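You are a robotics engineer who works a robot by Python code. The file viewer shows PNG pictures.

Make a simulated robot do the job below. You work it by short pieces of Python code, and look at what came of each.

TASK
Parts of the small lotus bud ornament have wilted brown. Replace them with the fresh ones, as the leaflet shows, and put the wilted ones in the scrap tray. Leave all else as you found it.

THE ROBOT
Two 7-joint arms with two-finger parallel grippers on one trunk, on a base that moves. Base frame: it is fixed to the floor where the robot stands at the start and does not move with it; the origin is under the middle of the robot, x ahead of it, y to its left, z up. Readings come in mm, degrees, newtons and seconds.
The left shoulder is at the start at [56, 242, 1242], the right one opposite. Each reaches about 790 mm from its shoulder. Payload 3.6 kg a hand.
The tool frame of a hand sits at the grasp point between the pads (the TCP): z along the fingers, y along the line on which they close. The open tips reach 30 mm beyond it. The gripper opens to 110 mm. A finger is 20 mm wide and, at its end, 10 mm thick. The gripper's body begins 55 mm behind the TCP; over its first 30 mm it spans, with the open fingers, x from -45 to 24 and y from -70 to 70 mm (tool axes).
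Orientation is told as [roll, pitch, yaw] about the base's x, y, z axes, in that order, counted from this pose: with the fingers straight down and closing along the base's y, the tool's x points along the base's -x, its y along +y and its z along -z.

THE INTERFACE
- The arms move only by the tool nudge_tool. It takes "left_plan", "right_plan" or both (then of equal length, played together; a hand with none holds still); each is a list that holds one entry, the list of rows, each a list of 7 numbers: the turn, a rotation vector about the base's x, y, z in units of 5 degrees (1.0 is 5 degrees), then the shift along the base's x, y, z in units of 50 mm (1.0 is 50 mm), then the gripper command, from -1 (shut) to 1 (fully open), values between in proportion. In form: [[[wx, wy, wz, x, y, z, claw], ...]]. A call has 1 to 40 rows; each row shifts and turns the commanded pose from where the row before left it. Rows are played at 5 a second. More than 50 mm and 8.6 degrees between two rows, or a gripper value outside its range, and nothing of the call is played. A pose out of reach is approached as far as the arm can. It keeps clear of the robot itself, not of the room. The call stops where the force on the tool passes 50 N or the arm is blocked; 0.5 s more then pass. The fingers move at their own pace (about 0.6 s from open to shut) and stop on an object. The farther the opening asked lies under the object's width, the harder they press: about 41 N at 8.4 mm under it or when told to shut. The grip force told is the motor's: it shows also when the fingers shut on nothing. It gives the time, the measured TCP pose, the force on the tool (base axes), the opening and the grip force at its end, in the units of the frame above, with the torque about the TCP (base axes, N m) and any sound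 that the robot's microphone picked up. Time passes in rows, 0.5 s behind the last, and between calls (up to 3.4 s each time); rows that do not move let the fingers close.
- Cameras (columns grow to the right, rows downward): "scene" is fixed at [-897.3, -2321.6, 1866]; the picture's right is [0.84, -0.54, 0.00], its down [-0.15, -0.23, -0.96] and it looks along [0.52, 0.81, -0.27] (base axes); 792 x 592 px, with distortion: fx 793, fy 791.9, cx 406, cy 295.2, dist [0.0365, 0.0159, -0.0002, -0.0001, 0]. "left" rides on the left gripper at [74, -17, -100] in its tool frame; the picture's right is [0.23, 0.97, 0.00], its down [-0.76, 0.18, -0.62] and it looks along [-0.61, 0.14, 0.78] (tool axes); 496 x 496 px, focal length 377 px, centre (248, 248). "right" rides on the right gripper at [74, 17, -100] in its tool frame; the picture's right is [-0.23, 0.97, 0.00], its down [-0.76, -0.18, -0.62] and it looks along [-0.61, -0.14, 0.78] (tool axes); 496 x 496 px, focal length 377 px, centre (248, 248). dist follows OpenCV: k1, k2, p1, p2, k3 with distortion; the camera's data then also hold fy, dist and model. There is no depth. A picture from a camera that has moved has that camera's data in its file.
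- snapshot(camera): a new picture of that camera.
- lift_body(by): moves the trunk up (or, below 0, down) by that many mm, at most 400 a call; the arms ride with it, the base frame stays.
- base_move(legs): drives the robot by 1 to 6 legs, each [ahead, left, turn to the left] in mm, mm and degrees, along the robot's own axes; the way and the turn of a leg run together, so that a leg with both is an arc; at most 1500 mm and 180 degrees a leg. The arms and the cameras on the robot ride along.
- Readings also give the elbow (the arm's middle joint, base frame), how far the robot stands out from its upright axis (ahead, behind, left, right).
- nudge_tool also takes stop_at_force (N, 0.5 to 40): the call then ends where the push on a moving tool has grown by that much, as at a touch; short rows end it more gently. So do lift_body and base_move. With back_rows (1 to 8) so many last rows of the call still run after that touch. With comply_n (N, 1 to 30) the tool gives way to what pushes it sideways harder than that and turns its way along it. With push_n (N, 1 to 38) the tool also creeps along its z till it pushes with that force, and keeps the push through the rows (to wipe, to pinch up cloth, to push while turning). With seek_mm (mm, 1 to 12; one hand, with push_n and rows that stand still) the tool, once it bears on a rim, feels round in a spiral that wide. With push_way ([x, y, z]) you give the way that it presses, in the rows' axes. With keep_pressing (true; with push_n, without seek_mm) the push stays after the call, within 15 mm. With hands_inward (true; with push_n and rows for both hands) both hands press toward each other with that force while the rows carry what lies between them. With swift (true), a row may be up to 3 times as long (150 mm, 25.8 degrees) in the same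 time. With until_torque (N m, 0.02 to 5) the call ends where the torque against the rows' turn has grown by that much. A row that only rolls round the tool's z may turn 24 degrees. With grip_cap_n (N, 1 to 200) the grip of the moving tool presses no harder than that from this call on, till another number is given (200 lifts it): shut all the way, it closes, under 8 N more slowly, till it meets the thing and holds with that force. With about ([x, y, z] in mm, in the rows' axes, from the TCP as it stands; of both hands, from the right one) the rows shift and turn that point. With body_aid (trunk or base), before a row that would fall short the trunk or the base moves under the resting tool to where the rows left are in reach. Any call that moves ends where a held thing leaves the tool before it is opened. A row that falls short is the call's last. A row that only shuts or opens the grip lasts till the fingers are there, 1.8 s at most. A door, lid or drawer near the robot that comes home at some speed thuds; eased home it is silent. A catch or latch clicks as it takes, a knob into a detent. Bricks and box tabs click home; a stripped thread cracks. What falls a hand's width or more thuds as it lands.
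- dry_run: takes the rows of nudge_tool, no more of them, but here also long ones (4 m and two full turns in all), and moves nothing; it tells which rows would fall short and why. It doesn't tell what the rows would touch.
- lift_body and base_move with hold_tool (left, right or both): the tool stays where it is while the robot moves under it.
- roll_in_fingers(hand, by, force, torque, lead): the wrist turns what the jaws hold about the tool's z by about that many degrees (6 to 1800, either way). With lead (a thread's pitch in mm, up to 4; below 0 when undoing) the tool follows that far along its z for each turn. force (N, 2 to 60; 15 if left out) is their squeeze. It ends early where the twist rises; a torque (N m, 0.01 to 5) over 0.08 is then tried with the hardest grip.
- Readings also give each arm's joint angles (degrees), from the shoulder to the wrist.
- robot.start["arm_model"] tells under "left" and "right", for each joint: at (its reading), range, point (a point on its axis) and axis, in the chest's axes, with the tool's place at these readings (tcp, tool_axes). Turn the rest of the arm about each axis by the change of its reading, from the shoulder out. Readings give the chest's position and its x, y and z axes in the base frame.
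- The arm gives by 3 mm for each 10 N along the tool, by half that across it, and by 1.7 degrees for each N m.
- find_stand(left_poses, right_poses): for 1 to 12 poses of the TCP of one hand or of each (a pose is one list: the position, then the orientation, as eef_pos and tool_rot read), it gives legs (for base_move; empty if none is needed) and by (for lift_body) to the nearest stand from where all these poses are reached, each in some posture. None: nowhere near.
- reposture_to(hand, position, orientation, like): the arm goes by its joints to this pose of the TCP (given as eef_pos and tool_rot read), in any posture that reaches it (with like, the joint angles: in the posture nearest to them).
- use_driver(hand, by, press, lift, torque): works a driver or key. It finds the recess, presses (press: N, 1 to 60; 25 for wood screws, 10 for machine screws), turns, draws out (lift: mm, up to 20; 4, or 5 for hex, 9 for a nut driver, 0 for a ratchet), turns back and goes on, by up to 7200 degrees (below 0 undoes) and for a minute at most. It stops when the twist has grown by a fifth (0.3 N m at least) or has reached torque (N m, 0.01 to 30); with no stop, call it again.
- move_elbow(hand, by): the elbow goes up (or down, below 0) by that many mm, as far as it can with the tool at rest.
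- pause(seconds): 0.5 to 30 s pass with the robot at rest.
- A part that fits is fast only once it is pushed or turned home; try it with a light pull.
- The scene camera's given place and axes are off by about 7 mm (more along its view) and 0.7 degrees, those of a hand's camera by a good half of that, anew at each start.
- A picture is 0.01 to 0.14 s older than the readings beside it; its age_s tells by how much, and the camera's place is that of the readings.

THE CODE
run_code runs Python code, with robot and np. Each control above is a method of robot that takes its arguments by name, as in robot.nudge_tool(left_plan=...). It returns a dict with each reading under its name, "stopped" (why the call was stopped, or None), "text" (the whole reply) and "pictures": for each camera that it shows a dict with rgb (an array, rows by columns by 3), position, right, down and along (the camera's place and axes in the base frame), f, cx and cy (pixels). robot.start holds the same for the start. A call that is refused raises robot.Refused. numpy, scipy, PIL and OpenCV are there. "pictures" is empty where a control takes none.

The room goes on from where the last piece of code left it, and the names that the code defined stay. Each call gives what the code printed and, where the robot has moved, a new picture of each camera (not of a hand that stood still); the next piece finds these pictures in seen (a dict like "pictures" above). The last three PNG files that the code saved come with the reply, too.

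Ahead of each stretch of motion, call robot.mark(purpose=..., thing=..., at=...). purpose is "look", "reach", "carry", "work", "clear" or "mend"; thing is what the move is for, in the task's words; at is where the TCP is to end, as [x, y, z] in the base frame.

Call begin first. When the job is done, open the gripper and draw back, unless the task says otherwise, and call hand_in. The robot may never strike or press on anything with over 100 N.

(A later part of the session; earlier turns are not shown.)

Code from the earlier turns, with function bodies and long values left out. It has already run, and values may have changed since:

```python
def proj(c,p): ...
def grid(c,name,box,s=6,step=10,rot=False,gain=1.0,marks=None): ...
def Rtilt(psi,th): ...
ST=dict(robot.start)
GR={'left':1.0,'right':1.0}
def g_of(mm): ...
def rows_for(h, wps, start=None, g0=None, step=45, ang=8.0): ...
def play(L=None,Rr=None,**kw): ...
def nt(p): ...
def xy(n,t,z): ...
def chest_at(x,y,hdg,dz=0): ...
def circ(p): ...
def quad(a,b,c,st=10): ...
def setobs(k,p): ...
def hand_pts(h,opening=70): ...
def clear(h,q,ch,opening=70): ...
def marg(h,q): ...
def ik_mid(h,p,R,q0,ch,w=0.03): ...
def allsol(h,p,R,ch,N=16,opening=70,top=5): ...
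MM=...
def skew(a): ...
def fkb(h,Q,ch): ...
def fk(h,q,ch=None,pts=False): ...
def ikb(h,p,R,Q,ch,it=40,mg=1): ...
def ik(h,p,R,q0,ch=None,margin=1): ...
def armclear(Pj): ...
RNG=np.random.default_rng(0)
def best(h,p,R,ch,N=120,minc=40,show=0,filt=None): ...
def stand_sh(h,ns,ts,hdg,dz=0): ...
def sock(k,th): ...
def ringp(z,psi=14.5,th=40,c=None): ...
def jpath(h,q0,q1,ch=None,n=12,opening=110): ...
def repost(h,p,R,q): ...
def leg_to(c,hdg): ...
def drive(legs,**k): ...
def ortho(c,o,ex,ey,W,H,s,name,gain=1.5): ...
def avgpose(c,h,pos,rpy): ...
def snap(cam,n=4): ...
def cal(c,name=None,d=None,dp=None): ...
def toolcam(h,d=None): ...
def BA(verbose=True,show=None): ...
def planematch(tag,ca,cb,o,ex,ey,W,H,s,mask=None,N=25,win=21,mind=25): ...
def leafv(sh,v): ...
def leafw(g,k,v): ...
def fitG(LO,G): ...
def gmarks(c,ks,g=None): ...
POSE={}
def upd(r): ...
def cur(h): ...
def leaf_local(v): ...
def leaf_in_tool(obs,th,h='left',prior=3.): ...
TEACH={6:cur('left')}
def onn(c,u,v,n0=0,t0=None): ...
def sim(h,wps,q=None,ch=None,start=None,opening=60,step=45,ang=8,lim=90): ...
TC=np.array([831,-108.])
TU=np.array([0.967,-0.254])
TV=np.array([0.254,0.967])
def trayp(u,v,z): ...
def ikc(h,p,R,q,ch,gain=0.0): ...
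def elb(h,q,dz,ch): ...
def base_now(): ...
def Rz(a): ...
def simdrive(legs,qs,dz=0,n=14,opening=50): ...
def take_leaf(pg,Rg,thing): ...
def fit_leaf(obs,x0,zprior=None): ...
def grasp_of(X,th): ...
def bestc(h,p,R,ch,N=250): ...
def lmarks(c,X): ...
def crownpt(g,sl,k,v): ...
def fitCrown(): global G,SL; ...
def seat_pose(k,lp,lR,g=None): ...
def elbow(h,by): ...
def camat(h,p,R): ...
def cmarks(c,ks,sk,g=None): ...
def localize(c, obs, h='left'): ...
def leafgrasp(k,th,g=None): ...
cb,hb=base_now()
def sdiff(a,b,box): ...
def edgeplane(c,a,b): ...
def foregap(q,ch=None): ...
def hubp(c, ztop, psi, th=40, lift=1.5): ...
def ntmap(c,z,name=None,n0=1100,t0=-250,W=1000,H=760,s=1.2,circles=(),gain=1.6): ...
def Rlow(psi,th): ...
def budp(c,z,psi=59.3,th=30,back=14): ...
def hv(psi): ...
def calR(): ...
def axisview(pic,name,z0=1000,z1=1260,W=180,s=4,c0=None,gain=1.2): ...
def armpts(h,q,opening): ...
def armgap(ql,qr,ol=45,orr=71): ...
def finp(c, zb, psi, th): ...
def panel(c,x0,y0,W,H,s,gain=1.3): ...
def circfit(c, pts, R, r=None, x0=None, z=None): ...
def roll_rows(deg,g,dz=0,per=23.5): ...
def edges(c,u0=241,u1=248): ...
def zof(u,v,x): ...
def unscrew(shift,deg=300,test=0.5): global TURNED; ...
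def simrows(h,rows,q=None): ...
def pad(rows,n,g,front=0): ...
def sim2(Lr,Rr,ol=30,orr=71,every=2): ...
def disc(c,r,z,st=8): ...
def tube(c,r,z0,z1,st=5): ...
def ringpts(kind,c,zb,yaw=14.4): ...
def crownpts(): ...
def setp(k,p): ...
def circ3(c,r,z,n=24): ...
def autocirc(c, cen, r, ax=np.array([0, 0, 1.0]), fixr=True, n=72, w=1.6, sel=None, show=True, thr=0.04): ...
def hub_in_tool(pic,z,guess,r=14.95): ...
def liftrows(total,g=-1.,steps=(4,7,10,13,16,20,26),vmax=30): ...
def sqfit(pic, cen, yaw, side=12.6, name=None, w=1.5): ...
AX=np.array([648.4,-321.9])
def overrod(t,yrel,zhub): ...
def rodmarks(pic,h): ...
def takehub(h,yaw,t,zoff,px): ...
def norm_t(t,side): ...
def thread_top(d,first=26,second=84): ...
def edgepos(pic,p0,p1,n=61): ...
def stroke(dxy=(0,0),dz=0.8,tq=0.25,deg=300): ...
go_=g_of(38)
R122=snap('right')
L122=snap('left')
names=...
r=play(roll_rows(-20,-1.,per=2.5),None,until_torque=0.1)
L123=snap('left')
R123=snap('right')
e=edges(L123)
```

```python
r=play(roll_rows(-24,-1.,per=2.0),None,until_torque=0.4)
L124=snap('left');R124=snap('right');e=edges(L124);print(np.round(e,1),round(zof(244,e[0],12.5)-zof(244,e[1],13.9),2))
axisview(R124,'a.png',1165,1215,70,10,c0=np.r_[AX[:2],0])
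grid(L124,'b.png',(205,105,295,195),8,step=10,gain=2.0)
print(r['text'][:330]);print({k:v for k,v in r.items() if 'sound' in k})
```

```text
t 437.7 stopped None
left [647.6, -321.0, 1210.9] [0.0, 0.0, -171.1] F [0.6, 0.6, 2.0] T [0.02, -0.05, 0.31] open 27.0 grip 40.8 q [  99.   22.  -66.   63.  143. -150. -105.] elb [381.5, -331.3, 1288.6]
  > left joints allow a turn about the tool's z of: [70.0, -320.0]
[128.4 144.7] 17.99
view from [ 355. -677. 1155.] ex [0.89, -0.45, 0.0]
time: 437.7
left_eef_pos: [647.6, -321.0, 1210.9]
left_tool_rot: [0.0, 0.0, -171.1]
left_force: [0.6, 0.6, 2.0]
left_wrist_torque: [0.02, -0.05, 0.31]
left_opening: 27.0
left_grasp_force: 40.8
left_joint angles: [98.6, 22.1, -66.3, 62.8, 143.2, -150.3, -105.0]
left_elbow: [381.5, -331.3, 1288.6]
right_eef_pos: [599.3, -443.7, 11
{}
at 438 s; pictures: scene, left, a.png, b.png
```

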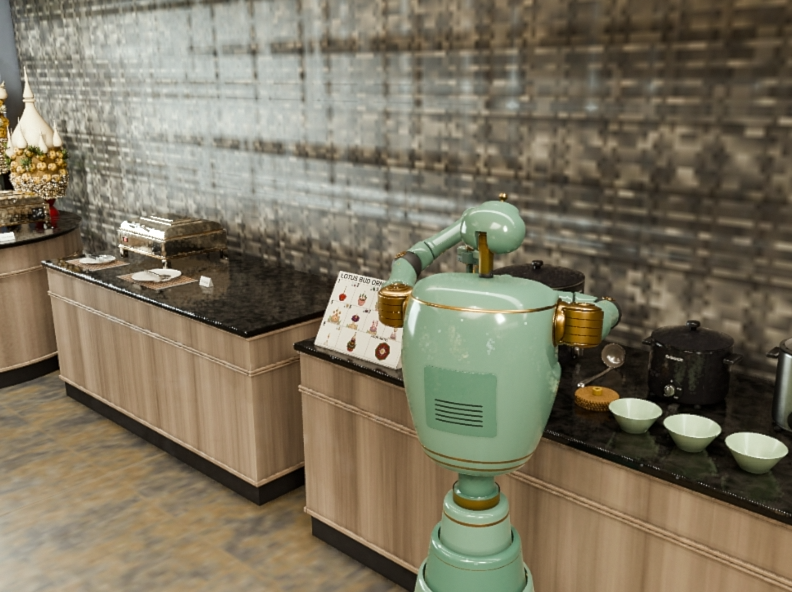

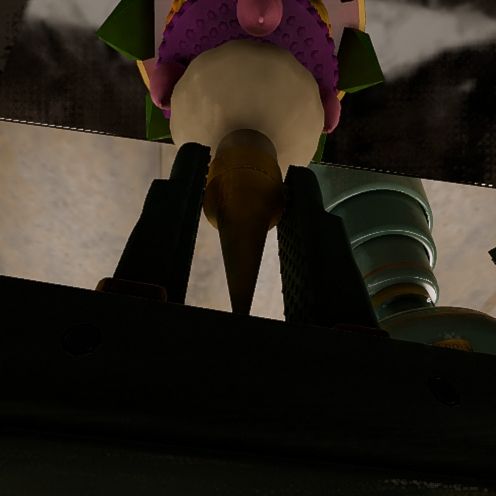

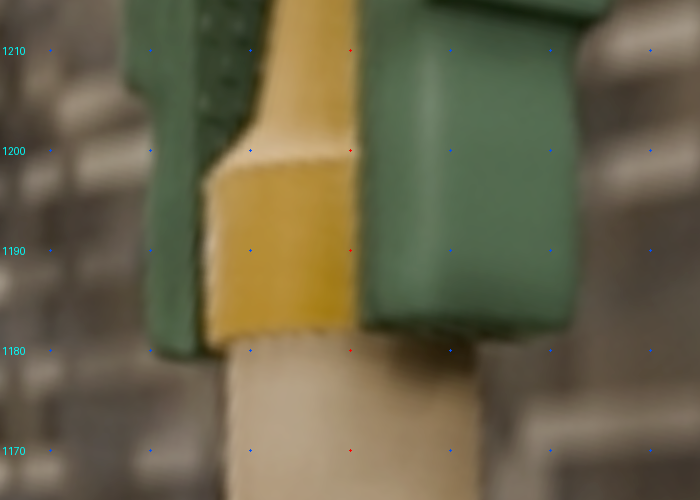

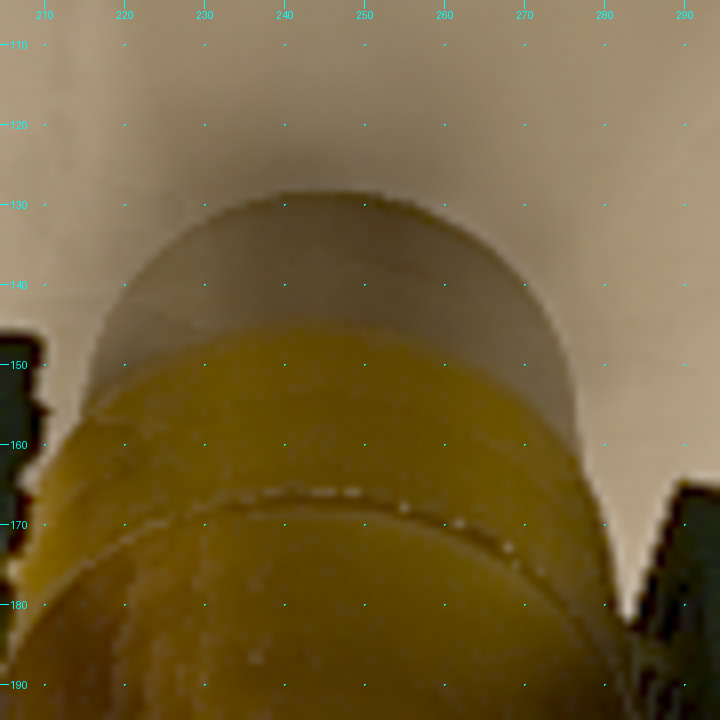

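```python
setp('finial',np.concatenate([tube(AX,14,1181,1198),tube(AX,8,1203,1215),tube(AX,5,1220,1235),tube(AX,2,1240,1253)]))
print('start right',robot.start['right_eef_pos'],robot.start['right_tool_rot'],robot.start['right_joint angles'])
print('start left',robot.start['left_eef_pos'],robot.start['left_tool_rot'],robot.start['left_joint angles'])
print('right')
for w in ([(xy(555,-995,1236),Rlow(82,20),None)],[(xy(400,-800,1215),Rlow(68,20),None),(xy(440,-1050,1215),Rlow(45,20),None)],[(xy(430,-800,1215),Rlow(65,20),None),(xy(470,-1130,1215),Rlow(35,20),None)]):
    q=sim('right',w,opening=92);print()
pl,Rl=POSE['left'];print(nt(pl))
pb,Rb=TEACH['brown_park']
wl=[(pl+[0,0,25],Rl,None),(pl+[0,0,50]+70*hv(-60),Rtilt(5,80),None),(xy(600,-740,1180),Rtilt(-5,55),None),(xy(612,-845,1020),Rtilt(-8,40),None),(pb+[0,0,60]-6*hv(-8),Rtilt(-8,40),None),(pb,Rtilt(-8,40),None)]
q=sim('left',wl,opening=60)
print(ST['left_joint angles'])
```

```text
start right [311.0, -400.1, 1240.0] [-0.1, -0.2, 0.0] [19.7, 138.3, -7.3, 119.5, 163.9, -92.2, 42.0]
start left [409.2, -45.2, 1258.3] [0.1, 0.0, 0.0] [129.8, 2.7, -95.0, 79.5, -93.7, 114.2, -141.4]
right
[ 555. -995. 1236.] 10 r q [ 89.  95. -76. 127. 131. -34. -20.] err 0.0 dq 27 E [  281. -1364.  1266.] {}

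[ 400. -800. 1215.] 5 r q [  88.   34.  -70.  143.   67. -100.  102.] err 71.7 dq 10 E [  485. -1124.  1233.] {}
[  440. -1050.  1215.] 6 r q [ 85. 122. -71. 143. 104. -29.  16.] err 122.5 dq 20 E [  137. -1377.  1294.] {}

[ 430. -800. 1215.] 5 r q [ 86.  39. -71. 143.  63. -97. 101.] err 53.2 dq 9 E [  479. -1147.  1229.] {}
[  470. -1130.  1215.] 8 r q [ 86. 132. -77. 143.  90. -24.  24.] err 108.5 dq 16 E [   85. -1365.  1296.] {}

[ 529.8 -491.7 1210.9]
[ 530. -492. 1236.] 1 r q [ 103.   21.  -69.   60.  148. -152. -104.] err 0.0 dq 4 E [ 272. -431. 1310.] {'rod': (32, 'hand'), 'bud': (34, 'hand'), 'finial': (21, 'hand')}
[ 546. -560. 1261.] 2 r q [ 101.   17.  -60.   67.  137. -146. -104.] err 0.0 dq 6 E [ 286. -450. 1303.] {'rod': (27, 'hand'), 'bud': (40, 'hand'), 'finial': (1, 'hand')}
[ 600. -740. 1180.] 5 r q [  76.   -2.  -47.   81.   83. -115. -122.] err 0.0 dq 11 E [ 315. -544. 1176.] {'rod': (75, 'hand'), 'bud': (72, 'hand'), 'finial': (42, 'hand')}
[ 612. -845. 1020.] 5 r q [  56.   -7.  -60.   77.   42.  -72. -136.] err 0.0 dq 10 E [ 273. -593. 1076.] {}
[ 620. -882.  970.] 2 r q [  54.  -14.  -64.   64.   34.  -61. -137.] err 0.0 dq 7 E [ 272. -630. 1074.] {'bowl': (89, 'hand'), 'brown': (55, 'hand')}
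[ 625. -885.  910.] 2 r q [  52.  -17.  -68.   51.   29.  -47. -141.] err 0.0 dq 7 E [ 267. -647. 1070.] {'counter': (41, 'hand'), 'ladle': (86, 'hand'), 'bowl': (67, 'hand'), 'brown': (9, 'hand')}
[98.6, 22.1, -66.3, 62.8, 143.2, -150.3, -105.0]
at 438 s; pictures: none, as the robot has not moved
```

```python
g50=g_of(50);g60=g_of(58)
Lrows=[[0.]*6+[g50]]+rows_for('left',[(pl+[0,0,15],Rl,g50,15),(pl+[0,0,88],Rl,g60,25),(xy(545,-590,1290),Rtilt(5,78),None,35),(xy(590,-740,1190),Rtilt(-5,55),None),(xy(612,-845,1020),Rtilt(-8,40),None),(pb+[0,0,60]-6*hv(-8),Rtilt(-8,40),None,35)],g0=g50)
Rrows=rows_for('right',[(xy(465,-700,1205),Rlow(72,20),None),(xy(555,-995,1236),Rlow(82,20),None,35)])
n=max(len(Lrows),len(Rrows));print(len(Lrows),len(Rrows))
Lp=pad(Lrows,n,g60);Rp=pad(Rrows,n,GR['right'])
sim2(Lp,Rp,55,92,every=1)
print(robot.start['arm_model']['left'] if False else [j['range'] for j in robot.start['arm_model']['left']['joints']] if 'joints' in robot.start['arm_model']['left'] else robot.start['arm_model']['left'].keys())
```

```text
20 12
0 [ 530. -492. 1211.] [  99.   22.  -66.   63.  143. -150. -105.] 0.0 | [ 454. -631. 1195.] [ 84.  15. -80. 123.  46. -93. 100.] 0.0 gap 91 {'rod': 23, 'bud': 16, 'finial': 13}
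1 [ 530. -492. 1226.] [ 101.   22.  -68.   61.  146. -151. -105.] 0.0 | [ 460. -666. 1200.] [ 84.  23. -78. 129.  48. -90.  98.] 0.0 gap 112 {'rod': 24, 'bud': 25, 'finial': 15}
2 [ 530. -492. 1250.] [ 105.   20.  -70.   57.  150. -153. -104.] 0.0 | [ 465. -701. 1204.] [ 84.  31. -77. 134.  49. -85.  94.] 0.0 gap 145 {'rod': 38, 'bud': 46, 'finial': 23}
3 [ 530. -492. 1274.] [ 109.   19.  -72.   53.  154. -156. -104.] 0.0 | [ 475. -733. 1208.] [ 84.  39. -76. 137.  50. -79.  90.] 0.0 gap 176 {'finial': 26}
4 [ 530. -492. 1299.] [ 113.   17.  -75.   48.  158. -158. -104.] 0.0 | [ 485. -766. 1211.] [ 84.  47. -74. 140.  51. -71.  84.] 0.0 gap 208 {'finial': 34}
5 [ 535. -525. 1296.] [ 110.   17.  -69.   56.  152. -153. -103.] 0.0 | [ 495. -799. 1215.] [ 84.  56. -73. 141.  54. -62.  77.] 0.0 gap 206 {'finial': 16}
6 [ 540. -558. 1293.] [ 107.   16.  -65.   62.  145. -149. -102.] 0.0 | [ 505. -832. 1218.] [ 85.  65. -72. 142.  57. -53.  68.] 0.0 gap 203 {'finial': 33}
7 [ 545. -591. 1290.] [ 104.   14.  -61.   67.  138. -144. -101.] 0.0 | [ 515. -865. 1222.] [ 86.  73. -73. 141.  64. -43.  56.] 0.0 gap 200 {}
8 [ 554. -621. 1270.] [  99.   12.  -56.   72.  128. -140. -103.] 0.0 | [ 525. -897. 1225.] [ 87.  80. -74. 139.  75. -35.  40.] 0.0 gap 195 {}
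9 [ 563. -651. 1250.] [  93.    9.  -52.   77.  118. -135. -105.] 0.0 | [ 535. -930. 1229.] [ 88.  86. -75. 136.  92. -31.  19.] 0.0 gap 189 {}
10 [ 572. -681. 1230.] [  87.    6.  -50.   80.  107. -130. -109.] 0.0 | [ 545. -963. 1232.] [ 88.  91. -75. 132. 113. -31.  -3.] 0.0 gap 185 {}
11 [ 581. -711. 1210.] [  82.    2.  -48.   83.   97. -124. -113.] 0.0 | [ 555. -996. 1235.] [ 88.  95. -75. 127. 132. -34. -20.] 0.0 gap 183 {}
12 [ 590. -741. 1190.] [  77.   -1.  -48.   84.   86. -117. -119.] 0.0 | [ 555. -996. 1235.] [ 88.  95. -75. 127. 132. -34. -20.] 0.0 gap 154 {}
13 [ 595. -762. 1156.] [  72.   -2.  -50.   85.   76. -109. -123.] 0.0 | [ 555. -996. 1235.] [ 88.  95. -75. 127. 132. -34. -20.] 0.0 gap 135 {}
14 [ 599. -783. 1122.] [  67.   -3.  -52.   85.   67. -101. -126.] 0.0 | [ 555. -996. 1235.] [ 88.  95. -75. 127. 132. -34. -20.] 0.0 gap 123 {}
15 [ 604. -804. 1088.] [  63.   -4.  -55.   84.   59.  -92. -130.] 0.0 | [ 555. -996. 1235.] [ 88.  95. -75. 127. 132. -34. -20.] 0.0 gap 117 {}
16 [ 608. -825. 1054.] [  59.   -6.  -58.   81.   50.  -82. -133.] 0.0 | [ 555. -996. 1235.] [ 88.  95. -75. 127. 132. -34. -20.] 0.0 gap 122 {}
17 [ 612. -846. 1020.] [  56.   -7.  -61.   77.   42.  -72. -135.] 0.0 | [ 555. -996. 1235.] [ 88.  95. -75. 127. 132. -34. -20.] 0.0 gap 139 {}
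18 [ 616. -864.  995.] [  55.  -10.  -63.   71.   38.  -66. -136.] 0.0 | [ 555. -996. 1235.] [ 88.  95. -75. 127. 132. -34. -20.] 0.0 gap 139 {}
19 [ 620. -883.  970.] [  55.  -14.  -65.   64.   35.  -60. -137.] 0.0 | [ 555. -996. 1235.] [ 88.  95. -75. 127. 132. -34. -20.] 0.0 gap 139 {}
dict_keys(['at', 'range', 'point', 'axis', 'slides', 'tcp', 'tool_axes'])
at 438 s; pictures: none, as the robot has not moved
```

```python
print(robot.start['arm_model']['left']['range'])
Lrows=[[0.]*6+[g50]]+rows_for('left',[(pl+[0,0,15],Rl,g50,15),(pl+[0,0,88]+30*hv(9),Rl,g60,27),(xy(570,-590,1295),Rtilt(5,78),None,35),(xy(595,-740,1190),Rtilt(-5,55),None),(xy(612,-845,1020),Rtilt(-8,40),None),(pb+[0,0,60]-6*hv(-8),Rtilt(-8,40),None,35)],g0=g50)
n=max(len(Lrows),len(Rrows));Lp=pad(Lrows,n,g60);Rp=pad(Rrows,n,GR['right'])
sim2(Lp,Rp,55,92,every=1)
print(robot.dry_run(left_plan=[Lp],right_plan=[Rp])['text'])
```

```text
[[-66.0, 170.0], [-23.0, 147.0], [-147.0, 147.0], [2.0, 144.0], [-164.0, 164.0], [-164.0, 164.0], [-172.0, 172.0]]
0 [ 530. -492. 1211.] [  99.   22.  -66.   63.  143. -150. -105.] 0.0 | [ 454. -631. 1195.] [ 84.  15. -80. 123.  46. -93. 100.] 0.0 gap 91 {'rod': 23, 'bud': 16, 'finial': 13}
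1 [ 530. -492. 1226.] [ 101.   22.  -68.   61.  146. -151. -105.] 0.0 | [ 460. -666. 1200.] [ 84.  23. -78. 129.  48. -90.  98.] 0.0 gap 112 {'rod': 24, 'bud': 25, 'finial': 15}
2 [ 540. -494. 1250.] [ 105.   18.  -69.   53.  148. -154. -106.] 0.0 | [ 465. -701. 1204.] [ 84.  31. -77. 134.  49. -85.  94.] 0.0 gap 148 {'rod': 39, 'bud': 46, 'finial': 23}
3 [ 550. -495. 1274.] [ 109.   13.  -69.   43.  149. -157. -109.] 0.0 | [ 475. -733. 1208.] [ 84.  39. -76. 137.  50. -79.  90.] 0.0 gap 182 {'finial': 28}
4 [ 560. -496. 1299.] [ 113.    5.  -66.   26.  145. -159. -116.] 0.0 | [ 485. -766. 1211.] [ 84.  47. -74. 140.  51. -71.  84.] 0.0 gap 216 {'finial': 40}
5 [ 563. -528. 1297.] [ 110.    8.  -64.   40.  143. -154. -111.] 0.0 | [ 495. -799. 1215.] [ 84.  56. -73. 141.  54. -62.  77.] 0.0 gap 214 {'finial': 34}
6 [ 567. -559. 1296.] [ 108.    9.  -62.   49.  139. -149. -109.] 0.0 | [ 505. -832. 1218.] [ 85.  65. -72. 142.  57. -53.  68.] 0.0 gap 211 {}
7 [ 570. -591. 1295.] [ 106.    8.  -59.   55.  133. -144. -108.] 0.0 | [ 515. -865. 1222.] [ 86.  73. -73. 141.  64. -43.  56.] 0.0 gap 208 {}
8 [ 575. -621. 1274.] [ 100.    8.  -56.   64.  124. -137. -109.] 0.0 | [ 525. -897. 1225.] [ 87.  80. -74. 139.  75. -35.  40.] 0.0 gap 198 {}
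9 [ 580. -651. 1253.] [  95.    7.  -53.   71.  115. -132. -111.] 0.0 | [ 535. -930. 1229.] [ 88.  86. -75. 136.  92. -31.  19.] 0.0 gap 192 {}
10 [ 585. -681. 1232.] [  89.    5.  -52.   76.  106. -126. -113.] 0.0 | [ 545. -963. 1232.] [ 88.  91. -75. 132. 113. -31.  -3.] 0.0 gap 188 {}
11 [ 590. -711. 1211.] [  84.    3.  -51.   80.   96. -120. -116.] 0.0 | [ 555. -996. 1235.] [ 88.  95. -75. 127. 132. -34. -20.] 0.0 gap 185 {}
12 [ 595. -741. 1190.] [  80.    1.  -51.   82.   87. -113. -120.] 0.0 | [ 555. -996. 1235.] [ 88.  95. -75. 127. 132. -34. -20.] 0.0 gap 155 {}
13 [ 599. -762. 1156.] [  74.   -1.  -53.   84.   78. -106. -123.] 0.0 | [ 555. -996. 1235.] [ 88.  95. -75. 127. 132. -34. -20.] 0.0 gap 136 {}
14 [ 602. -783. 1122.] [  70.   -2.  -55.   85.   69.  -98. -126.] 0.0 | [ 555. -996. 1235.] [ 88.  95. -75. 127. 132. -34. -20.] 0.0 gap 124 {}
15 [ 606. -804. 1088.] [  65.   -3.  -58.   84.   60.  -90. -129.] 0.0 | [ 555. -996. 1235.] [ 88.  95. -75. 127. 132. -34. -20.] 0.0 gap 117 {}
16 [ 609. -825. 1054.] [  61.   -4.  -61.   81.   52.  -80. -131.] 0.0 | [ 555. -996. 1235.] [ 88.  95. -75. 127. 132. -34. -20.] 0.0 gap 122 {}
17 [ 612. -846. 1020.] [  58.   -6.  -64.   77.   44.  -71. -133.] 0.0 | [ 555. -996. 1235.] [ 88.  95. -75. 127. 132. -34. -20.] 0.0 gap 139 {}
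18 [ 616. -864.  995.] [  57.   -9.  -66.   71.   40.  -65. -134.] 0.0 | [ 555. -996. 1235.] [ 88.  95. -75. 127. 132. -34. -20.] 0.0 gap 139 {}
19 [ 620. -883.  970.] [  56.  -13.  -68.   64.   36.  -60. -135.] 0.0 | [ 555. -996. 1235.] [ 88.  95. -75. 127. 132. -34. -20.] 0.0 gap 139 {}
every row is in reach
at 438 s; pictures: scene
```

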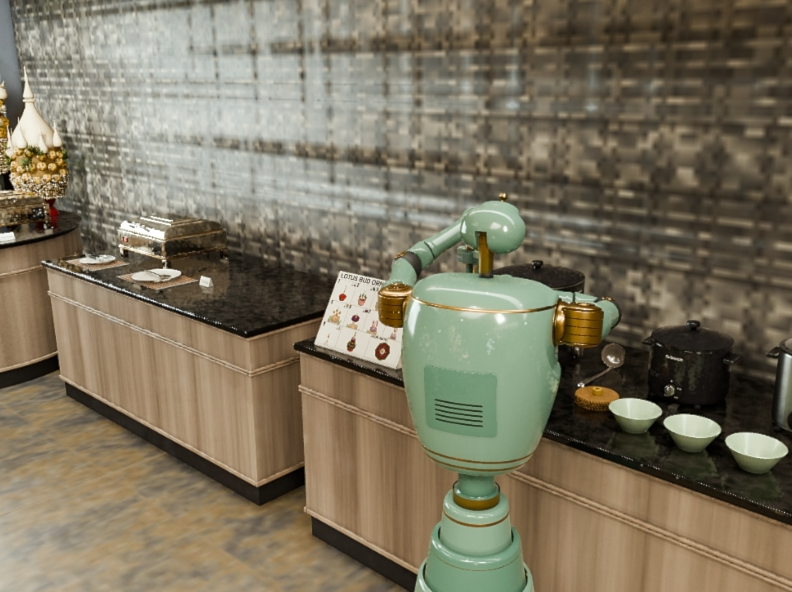

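```python
up=[(pl+[0,0,15],Rl,g50,15),(pl+[0,0,58],Rl,g60,25),(pl+[0,0,90]+24*hv(9),Rtilt(8,82),g60,25)]
rest=[(xy(565,-590,1290),Rtilt(3,70),None,35),(xy(595,-740,1190),Rtilt(-5,52),None),(xy(612,-845,1020),Rtilt(-8,40),None),(pb+[0,0,60]-6*hv(-8),Rtilt(-8,40),None,35)]
sim('left',up+rest,opening=55)
robot.mark(purpose='clear',thing='finial',at=[float(x) for x in up[-1][0]])
r=play([[0.]*6+[g50]]+rows_for('left',up,g0=g50),None)
R125=snap('right');L125=snap('left');axisview(R125,'a.png',1080,1290,140,4.5,c0=np.r_[AX[:2],0])
```

```text
[ 530. -492. 1226.] 2 r q [ 101.   22.  -68.   61.  146. -152. -105.] err 0.0 dq 1 E [ 271. -429. 1301.] {'rod': (23, 'hand'), 'purple': (75, 'hand'), 'bud': (20, 'hand'), 'finial': (14, 'hand')}
[ 530. -492. 1269.] 2 r q [ 108.   19.  -72.   54.  153. -155. -104.] err 0.0 dq 4 E [ 272. -442. 1336.] {'rod': (37, 'hand'), 'bud': (43, 'hand'), 'finial': (21, 'hand')}
[ 554. -495. 1301.] 2 r q [ 108.   15.  -60.   49.  140. -153. -111.] err 0.0 dq 7 E [ 282. -459. 1339.] {'rod': (69, 'hand'), 'bud': (79, 'hand'), 'finial': (27, 'hand')}
[ 565. -590. 1290.] 3 r q [  99.   13.  -52.   69.  124. -140. -109.] err 0.0 dq 8 E [ 295. -466. 1297.] {'rod': (80, 'hand'), 'finial': (32, 'hand')}
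[ 595. -740. 1190.] 5 r q [  76.   -0.  -48.   85.   82. -113. -121.] err 0.0 dq 9 E [ 312. -534. 1176.] {'finial': (68, 'hand')}
[ 612. -845. 1020.] 5 r q [  56.   -7.  -61.   77.   42.  -72. -135.] err 0.0 dq 10 E [ 275. -591. 1078.] {}
[ 620. -882.  970.] 2 r q [  55.  -14.  -65.   64.   35.  -61. -136.] err 0.0 dq 7 E [ 273. -628. 1075.] {'brown': (54, 'hand')}
t 440.1 stopped None
left [671.3, -318.0, 1301.7] [-0.3, 7.6, -173.0] F [0.4, -0.1, 0.1] T [-0.01, 0.0, -0.04] open 58.0 grip 0.1 q [ 112.   16.  -72.   48.  142. -143. -119.] elb [394.7, -360.4, 1357.4]
  > left joints allow a turn about the tool's z of: [70.0, -310.0]
view from [ 355. -677. 1155.] ex [0.89, -0.45, 0.0]
at 440 s; pictures: scene, left, a.png
```

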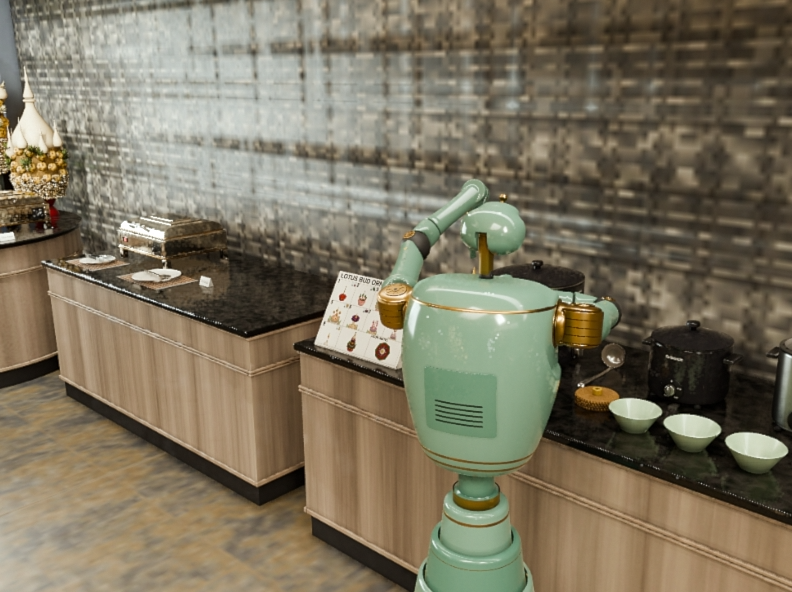

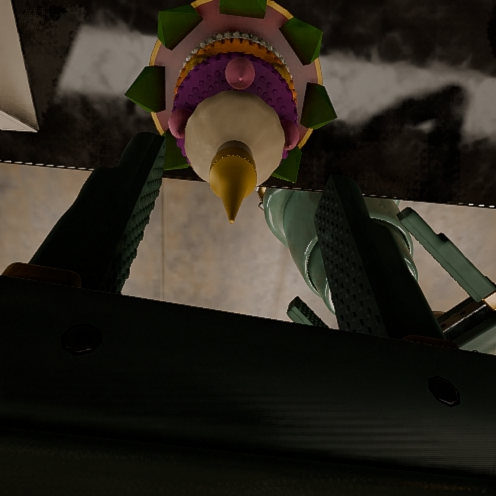

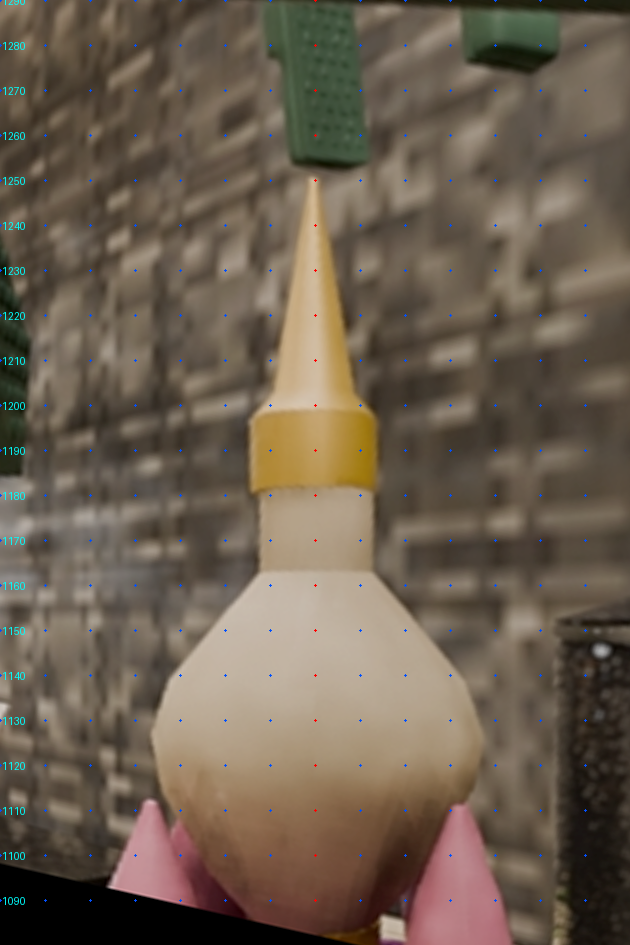

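```python
Lrows=rows_for('left',rest)
Rrows=rows_for('right',[(xy(465,-700,1205),Rlow(72,20),None),(xy(555,-995,1236),Rlow(82,20),None,35)])
n=len(Lrows)+3;Lp=pad(Lrows,n,g60,3);Rp=pad(Rrows,n,GR['right'])
A,B=simrows('left',Lp),simrows('right',Rp)
gaps=[armgap(a[0],b[0],58,92)[0] for a,b in zip(A,B)];print(gaps)
gl=[armgap(A[i][0],B[max(i-2,0)][0],58,92)[0] for i in range(n)];print(gl)
assert min(gl)>70
robot.mark(purpose='reach',thing='wilted brown ring',at=[float(x) for x in pb])
r=play(Lp,Rp)
L126=snap('left')
hb,yb=sqfit(L126,np.array([869.3,-674.25,896.6]),-7.8);print(hb,yb)
```

```text
[139, 157, 174, 169, 165, 158, 144, 133, 128, 127, 126, 137, 125, 119, 123, 140, 139, 140]
[139, 139, 139, 135, 132, 127, 111, 91, 75, 68, 69, 80, 94, 119, 123, 140, 139, 140]
Traceback (most recent call last):
  File "code215", line 7, in <module>
    assert min(gl)>70
           ^^^^^^^^^^
AssertionError
at 440 s; pictures: none, as the robot has not moved
```

```python
robot.mark(purpose='reach',thing='wilted brown ring',at=[float(x) for x in pb])
r=play(Lp,Rp)
L126=snap('left')
hb,yb=sqfit(L126,np.array([869.3,-674.25,896.6]),-7.8);print(hb,yb)
```

```text
t 444.8 stopped None
left [846.0, -671.0, 967.1] [0.1, 50.1, 172.0] F [-0.6, -0.2, 0.5] T [0.02, 0.01, 0.03] open 58.0 grip 0.1 q [  64.  -11.  -78.   65.   41.  -57. -125.] elb [453.7, -498.4, 1098.4]
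right [809.8, -798.2, 1236.0] [-0.2, -70.2, 82.2] F [-0.1, -0.5, 0.2] T [-0.01, 0.02, -0.03] open 92.2 grip 0.0 q [ 82.  96. -67. 128. 133. -34. -20.] elb [651.1, -1229.2, 1261.8]
  > left joints allow a turn about the tool's z of: [100.0, -80.0]
  > right joints allow a turn about the tool's z of: [220.0, -150.0]
square [869.51, -674.57, 896.6] yaw -7.99 side 12.91 mad 0.06 | in tool [-39.03, -0.39, 63.24] yaw rel 0.13
[ 869.5 -674.6  896.6] -7.986396060828969
at 445 s; pictures: scene, right, left
```

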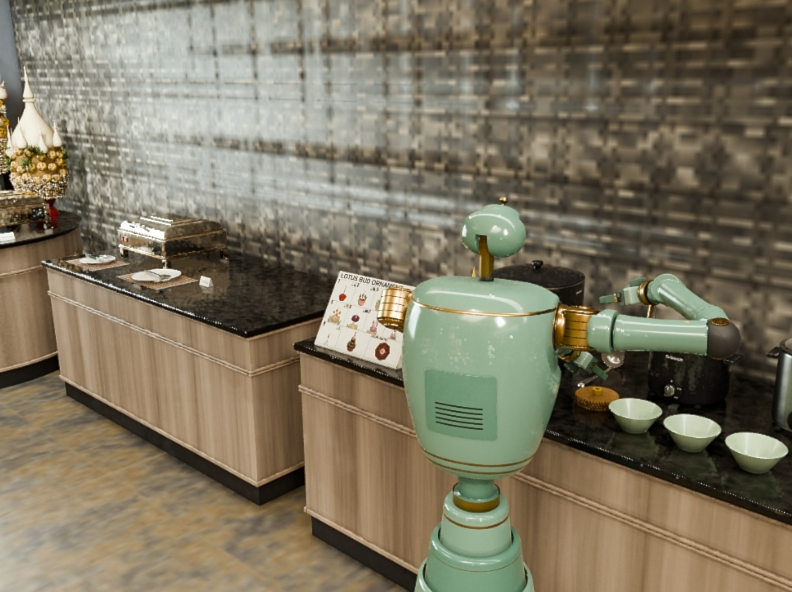

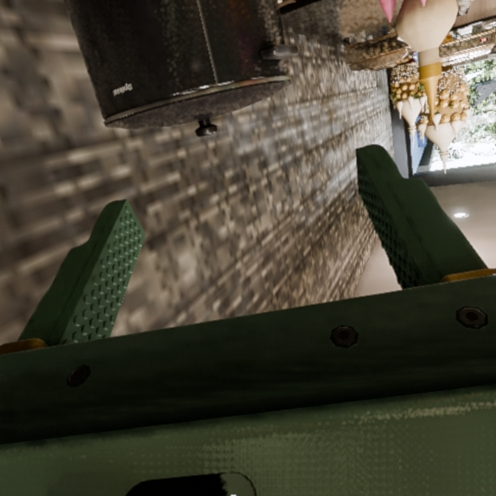

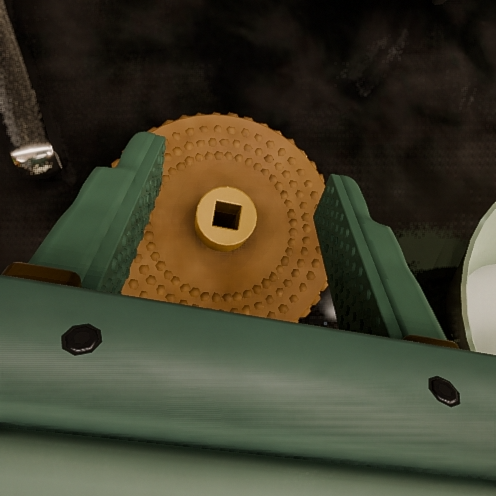

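```python
hbt=hb.copy();ztop=hb[2]-18
for th in (40,50,55,60,65,70,80):
    for psi in (-8,-25):
        p,R=hubp(hb,ztop,psi,th,3.0);print(th,psi,end=' ');sim('left',[(p,R,None)],opening=45,lim=60)
print(TC,TU,TV)
```

```text
40 -8 [ 627. -887.  909.] 2 r q [  61.  -15.  -82.   51.   36.  -45. -129.] err 0.0 dq 8 E [ 287. -633. 1087.] {'counter': (40, 'hand'), 'brown': (7, 'hand')}
40 -25 [ 630. -883.  909.] 3 r q [  66.  -13.  -87.   46.   68.  -32. -169.] err 0.0 dq 20 E [ 299. -617. 1106.] {'counter': (40, 'hand'), 'brown': (7, 'hand')}
50 -8 [ 632. -889.  911.] 2 r q [  65.  -22.  -80.   41.   53.  -52. -140.] err 0.0 dq 14 E [ 297. -663. 1114.] {'counter': (40, 'hand'), 'brown': (8, 'hand')}
50 -25 [ 633. -886.  911.] 3 r q [  75.  -20.  -99.   37.   90.  -38. -171.] err 2.2 dq 28 E [ 313. -648. 1145.] {'counter': (41, 'hand'), 'brown': (8, 'hand')}
55 -8 [ 634. -890.  912.] 2 r q [  75.  -22.  -99.   38.   74.  -49. -136.] err 14.3 dq 24 E [ 313. -660. 1149.] {'counter': (40, 'hand'), 'brown': (-2, 'hand')}
55 -25 [ 635. -888.  912.] 3 r q [  71.  -22.  -86.   33.   82.  -50. -171.] err 11.4 dq 17 E [ 308. -662. 1138.] {'counter': (41, 'hand'), 'brown': (5, 'hand')}
60 -8 [ 636. -891.  913.] 3 r q [  82.  -22. -112.   35.   92.  -49. -136.] err 69.7 dq 34 E [ 321. -655. 1175.] {'counter': (46, 'hand'), 'ladle': (52, 'hand'), 'brown': (13, 'hand')}
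60 -25 [ 637. -890.  913.] 4 r q [  75.  -22.  -95.   34.   92.  -53. -169.] err 20.7 dq 20 E [ 314. -660. 1152.] {'counter': (42, 'hand'), 'brown': (8, 'hand')}
65 -8 [ 639. -892.  913.] 4 r q [  72.  -22.  -86.   39.   75.  -64. -140.] err 34.6 dq 17 E [ 310. -661. 1143.] {'counter': (48, 'hand'), 'brown': (6, 'hand')}
65 -25 [ 639. -891.  913.] 4 r q [  78.  -22.  -99.   34.   97.  -56. -166.] err 36.5 dq 19 E [ 317. -659. 1161.] {'counter': (42, 'hand'), 'brown': (9, 'hand')}
70 -8 [ 641. -893.  913.] 4 r q [  81.  -22. -106.   35.   97.  -61. -139.] err 67.4 dq 16 E [ 321. -657. 1173.] {'counter': (43, 'hand'), 'brown': (10, 'hand')}
70 -25 [ 641. -893.  913.] 5 r q [  72.  -22.  -79.   34.   81.  -70. -164.] err 54.5 dq 19 E [ 311. -660. 1144.] {'counter': (41, 'hand'), 'brown': (8, 'hand')}
80 -8 [ 646. -896.  913.] 6 r q [  73.  -22.  -81.   37.   83.  -80. -140.] err 79.2 dq 14 E [ 313. -660. 1150.] {'counter': (50, 'hand'), 'brown': (12, 'hand')}
80 -25 [ 646. -897.  913.] 6 r q [  79.  -22.  -96.   36.  100.  -72. -159.] err 77.3 dq 20 E [ 319. -658. 1170.] {'counter': (49, 'hand'), 'brown': (9, 'hand')}
[ 831. -108.] [ 1.  -0.3] [0.3 1. ]
at 445 s; pictures: none, as the robot has not moved
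```

```python
c2=xy(132,40,0);ch2=chest_at(c2[0],c2[1],-62);print(c2,ch2[0],np.round(nt(fk('left',np.array(ST['left_joint angles']),ch2,True)[2][1])))
def traypts():
    P_=[]
    for s in np.linspace(-1,1,40):
        for z in (860,873,886):
            P_+=[trayp(116*s,109,z),trayp(116*s,-109,z),trayp(116,109*s,z),trayp(-116,109*s,z)]
    return np.array(P_)
setp('tray',traypts())
cT=trayp(-40,0,850+48);print(nt(cT))
for th in (40,47):
    for psi in (30,10,-10,-25,-40,-55,-70):
        p,R=hubp(cT,850+30,psi,th,3.0)
        rg=MM['left']['rg'];Q,e,Pj=ikb('left',p,R,RNG.uniform(rg[:,0],rg[:,1],(150,7)),ch2);ok=e<1.5
        if not ok.any(): print(th,psi,'none');continue
        Q,Pj=Q[ok],Pj[ok];res=[]
        for q,P_ in zip(Q,Pj):
            if q[4]<-20 or q[5]>20: continue
            cl=clear('left',q,ch2,30);mg=np.minimum(q-rg[:,0],rg[:,1]-q).min()
            res.append((min(cl['leaflet'][0],mg*4),cl['leaflet'],mg,q,P_[3]))
        res.sort(key=lambda x:-x[0])
        if res: a=res[0];print(th,psi,len(res),'leaflet',round(a[1][0]),a[1][1],'m',round(a[2]),np.round(a[3]),np.round(nt(a[4])))
        else: print(th,psi,'other family only')
```

```text
[115.2  75.8   0. ] [ 133.    42.3 1243.7] [ 380.   32. 1242.]
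[792.3 -97.8 898. ]
40 30 42 leaflet -33 fore m 28 [ -32.   69.    9.  116.   55. -117.  -21.] [ 658.  133. 1137.]
40 10 58 leaflet -36 fore m 11 [-55.  65.  26. 121.  34. -91. -43.] [ 645.  179. 1161.]
40 -10 70 leaflet -21 fore m 5 [ 109.  121. -142.  122.   16.  -62.  -64.] [ 626.  219. 1186.]
40 -25 68 leaflet 3 fore m 14 [  91.  118. -133.  118.   -1.  -40.  -62.] [ 634.  215. 1232.]
40 -40 48 leaflet 30 fore m 12 [ 105.   42.  135.  112.  -11. -100.   58.] [ 644. -137. 1255.]
40 -55 33 leaflet 38 fore m 16 [  95.   41.  131.  103.  -11. -115.   67.] [ 640. -141. 1218.]
40 -70 20 leaflet 51 fore m 17 [  92.   44.  130.   93.  -19. -121.   66.] [ 650. -124. 1208.]
47 30 43 leaflet -12 fore m 25 [ -41.   72.   19.  115.   60. -108.  -26.] [ 665.  135. 1163.]
47 10 60 leaflet -15 fore m 9 [-57.  64.  33. 120.  42. -87. -52.] [ 643.  184. 1165.]
47 -10 63 leaflet -1 fore m 14 [ 100.  116. -133.  121.   28.  -59.  -68.] [ 640.  205. 1212.]
47 -25 66 leaflet 20 fore m 22 [  86.  116. -125.  117.   17.  -37.  -76.] [ 641.  206. 1245.]
47 -40 41 leaflet 39 hand m 26 [  77.  116. -121.  112.   -0.  -16.  -78.] [ 643.  202. 1265.]
47 -55 40 leaflet 57 hand m 28 [  74.  116. -119.  105.   27.    5. -126.] [ 645.  197. 1270.]
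47 -70 21 leaflet 52 fore m 14 [  95.  119. -127.   96.  150.  -28.  110.] [ 633.  218. 1227.]
at 445 s; pictures: none, as the robot has not moved
```

```python
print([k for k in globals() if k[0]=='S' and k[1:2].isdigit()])
S0=robot.start['pictures']['scene'];print(robot.start['stands out'])
marks=[proj(cal(dict(S0,name='scene')),np.array([r_*np.cos(a),r_*np.sin(a),z_])) for a in np.linspace(0,2*np.pi,36) for r_,z_ in ((300,0),)]
grid(S0,'a.png',(150,250,560,592),3,step=50,marks=marks)
x0,y0,h0=ST['robot x, y, heading']
for hd in (15,5,-5,-15):
    q=np.array(ST['left_joint angles'],float);p,R=POSE['left']
    for h_ in np.linspace(h0,hd,15): ch=chest_at(x0,y0,h_);q,e=ikc('left',p,R,q,ch)
    for th in (70,80):
        pp,RR=hubp(hb,ztop,-8,th,3.0);print(hd,th,np.round(q),end=' -> ');sim('left',[(pp,RR,None)],q=q,ch=ch,opening=45,lim=60)
for th in (70,80):
    for psi in (10,-10,-25):
        p,R=hubp(cT,850+30,psi,th,3.0);print(th,psi)
        sim('left',[(xy(620,-330,1200),Rtilt(-10,th),None),(xy(790,-200,1130),Rtilt(psi,th),None),(p+[0,0,80],R,None),(p,R,None)],q=ikc('left',xy(430,-300,1110),Rtilt(5,45),np.array([90,60,-110,110,60,-70,-60.]),ch2)[0],ch=ch2,opening=30,lim=80)
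```

```text
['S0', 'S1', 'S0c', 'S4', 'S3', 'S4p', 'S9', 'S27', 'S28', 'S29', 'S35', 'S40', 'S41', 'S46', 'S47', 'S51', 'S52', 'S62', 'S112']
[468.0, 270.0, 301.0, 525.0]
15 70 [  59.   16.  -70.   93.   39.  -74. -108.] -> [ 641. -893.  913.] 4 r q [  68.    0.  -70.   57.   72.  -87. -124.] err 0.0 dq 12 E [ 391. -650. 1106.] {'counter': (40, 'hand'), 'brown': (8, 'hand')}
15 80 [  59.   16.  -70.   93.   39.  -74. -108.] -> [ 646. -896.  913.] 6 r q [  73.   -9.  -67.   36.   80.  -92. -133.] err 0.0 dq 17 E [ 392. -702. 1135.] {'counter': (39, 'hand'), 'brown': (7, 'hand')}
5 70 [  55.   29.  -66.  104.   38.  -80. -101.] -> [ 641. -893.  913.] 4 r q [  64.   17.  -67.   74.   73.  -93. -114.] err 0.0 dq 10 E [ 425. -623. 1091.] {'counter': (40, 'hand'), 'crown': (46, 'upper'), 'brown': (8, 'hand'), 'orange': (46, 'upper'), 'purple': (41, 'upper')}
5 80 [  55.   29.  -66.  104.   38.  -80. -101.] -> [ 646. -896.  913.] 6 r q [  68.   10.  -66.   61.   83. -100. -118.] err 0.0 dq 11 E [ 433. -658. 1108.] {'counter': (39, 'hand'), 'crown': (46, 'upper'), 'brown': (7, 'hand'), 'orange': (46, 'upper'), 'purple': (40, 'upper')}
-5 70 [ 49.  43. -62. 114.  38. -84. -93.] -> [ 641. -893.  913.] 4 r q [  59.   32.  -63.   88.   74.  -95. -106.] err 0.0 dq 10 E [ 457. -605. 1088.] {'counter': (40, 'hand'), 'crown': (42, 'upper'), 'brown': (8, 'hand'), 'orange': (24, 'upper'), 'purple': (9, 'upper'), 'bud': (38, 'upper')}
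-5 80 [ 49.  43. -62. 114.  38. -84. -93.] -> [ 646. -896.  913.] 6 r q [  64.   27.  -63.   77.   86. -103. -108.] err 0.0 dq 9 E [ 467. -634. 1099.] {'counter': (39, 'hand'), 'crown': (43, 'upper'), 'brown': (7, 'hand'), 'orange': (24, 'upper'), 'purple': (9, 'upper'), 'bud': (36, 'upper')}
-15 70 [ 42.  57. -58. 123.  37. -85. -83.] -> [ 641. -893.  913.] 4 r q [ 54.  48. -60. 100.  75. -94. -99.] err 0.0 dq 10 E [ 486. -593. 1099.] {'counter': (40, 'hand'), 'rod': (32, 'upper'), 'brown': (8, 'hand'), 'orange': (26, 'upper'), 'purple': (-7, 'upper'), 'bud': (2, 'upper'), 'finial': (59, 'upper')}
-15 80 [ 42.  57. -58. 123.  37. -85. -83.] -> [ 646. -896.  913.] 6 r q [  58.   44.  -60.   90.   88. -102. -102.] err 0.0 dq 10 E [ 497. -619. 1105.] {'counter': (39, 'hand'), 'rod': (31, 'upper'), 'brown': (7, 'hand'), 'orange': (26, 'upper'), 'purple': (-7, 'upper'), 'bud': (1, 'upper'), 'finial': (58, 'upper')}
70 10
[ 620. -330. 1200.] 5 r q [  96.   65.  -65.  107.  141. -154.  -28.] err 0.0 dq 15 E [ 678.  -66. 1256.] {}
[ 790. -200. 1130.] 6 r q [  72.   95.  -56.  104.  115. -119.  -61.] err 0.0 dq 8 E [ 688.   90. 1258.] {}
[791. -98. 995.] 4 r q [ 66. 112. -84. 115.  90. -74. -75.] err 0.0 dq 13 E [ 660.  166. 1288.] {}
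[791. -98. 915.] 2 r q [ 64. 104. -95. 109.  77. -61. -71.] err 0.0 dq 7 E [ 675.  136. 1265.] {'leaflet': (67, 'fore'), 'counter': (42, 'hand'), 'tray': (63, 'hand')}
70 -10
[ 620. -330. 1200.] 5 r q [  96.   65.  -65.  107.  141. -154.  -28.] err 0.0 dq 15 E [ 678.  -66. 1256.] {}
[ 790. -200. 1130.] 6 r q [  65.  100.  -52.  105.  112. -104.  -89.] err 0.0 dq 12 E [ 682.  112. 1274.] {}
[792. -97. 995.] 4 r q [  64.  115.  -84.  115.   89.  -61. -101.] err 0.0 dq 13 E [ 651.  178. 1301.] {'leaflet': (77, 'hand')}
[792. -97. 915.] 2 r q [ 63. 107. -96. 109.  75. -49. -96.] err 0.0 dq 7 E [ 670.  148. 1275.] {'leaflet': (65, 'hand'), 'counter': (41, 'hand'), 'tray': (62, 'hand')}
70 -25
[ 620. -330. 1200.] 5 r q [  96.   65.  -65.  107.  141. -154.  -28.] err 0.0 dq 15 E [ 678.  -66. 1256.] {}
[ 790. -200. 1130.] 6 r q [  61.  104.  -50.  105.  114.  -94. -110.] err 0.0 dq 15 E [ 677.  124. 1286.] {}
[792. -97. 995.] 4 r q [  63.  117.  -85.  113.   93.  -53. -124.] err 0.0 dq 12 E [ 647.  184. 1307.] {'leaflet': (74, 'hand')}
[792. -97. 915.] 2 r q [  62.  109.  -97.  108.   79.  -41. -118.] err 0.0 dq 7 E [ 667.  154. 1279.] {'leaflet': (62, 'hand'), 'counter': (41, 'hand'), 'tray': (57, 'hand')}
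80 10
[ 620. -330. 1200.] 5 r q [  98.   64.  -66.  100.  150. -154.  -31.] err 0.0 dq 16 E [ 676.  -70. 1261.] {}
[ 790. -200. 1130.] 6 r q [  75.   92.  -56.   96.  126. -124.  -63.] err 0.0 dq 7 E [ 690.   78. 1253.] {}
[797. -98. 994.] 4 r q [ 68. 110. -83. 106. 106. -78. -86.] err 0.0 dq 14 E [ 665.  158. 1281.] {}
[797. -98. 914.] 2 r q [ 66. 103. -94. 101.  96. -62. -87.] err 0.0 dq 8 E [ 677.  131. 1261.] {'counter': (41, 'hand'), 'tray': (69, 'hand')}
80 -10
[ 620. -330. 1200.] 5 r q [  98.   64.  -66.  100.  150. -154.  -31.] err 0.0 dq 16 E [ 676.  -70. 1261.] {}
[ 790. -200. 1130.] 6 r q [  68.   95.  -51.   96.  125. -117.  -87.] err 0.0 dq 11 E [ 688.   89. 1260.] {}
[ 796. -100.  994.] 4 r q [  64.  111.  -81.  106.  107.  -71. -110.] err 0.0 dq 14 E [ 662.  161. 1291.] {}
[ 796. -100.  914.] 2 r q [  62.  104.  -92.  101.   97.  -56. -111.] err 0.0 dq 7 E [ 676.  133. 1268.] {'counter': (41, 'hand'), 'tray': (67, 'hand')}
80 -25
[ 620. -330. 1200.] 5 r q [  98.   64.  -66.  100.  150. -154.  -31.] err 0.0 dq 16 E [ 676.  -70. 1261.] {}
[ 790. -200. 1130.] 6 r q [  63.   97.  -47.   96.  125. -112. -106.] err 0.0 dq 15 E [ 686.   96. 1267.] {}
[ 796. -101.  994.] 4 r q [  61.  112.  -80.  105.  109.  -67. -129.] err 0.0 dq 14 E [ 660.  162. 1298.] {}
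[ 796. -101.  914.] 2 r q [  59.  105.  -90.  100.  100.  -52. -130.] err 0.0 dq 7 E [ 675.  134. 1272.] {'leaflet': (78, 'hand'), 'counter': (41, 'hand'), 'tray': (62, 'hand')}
at 445 s; pictures: a.png
```

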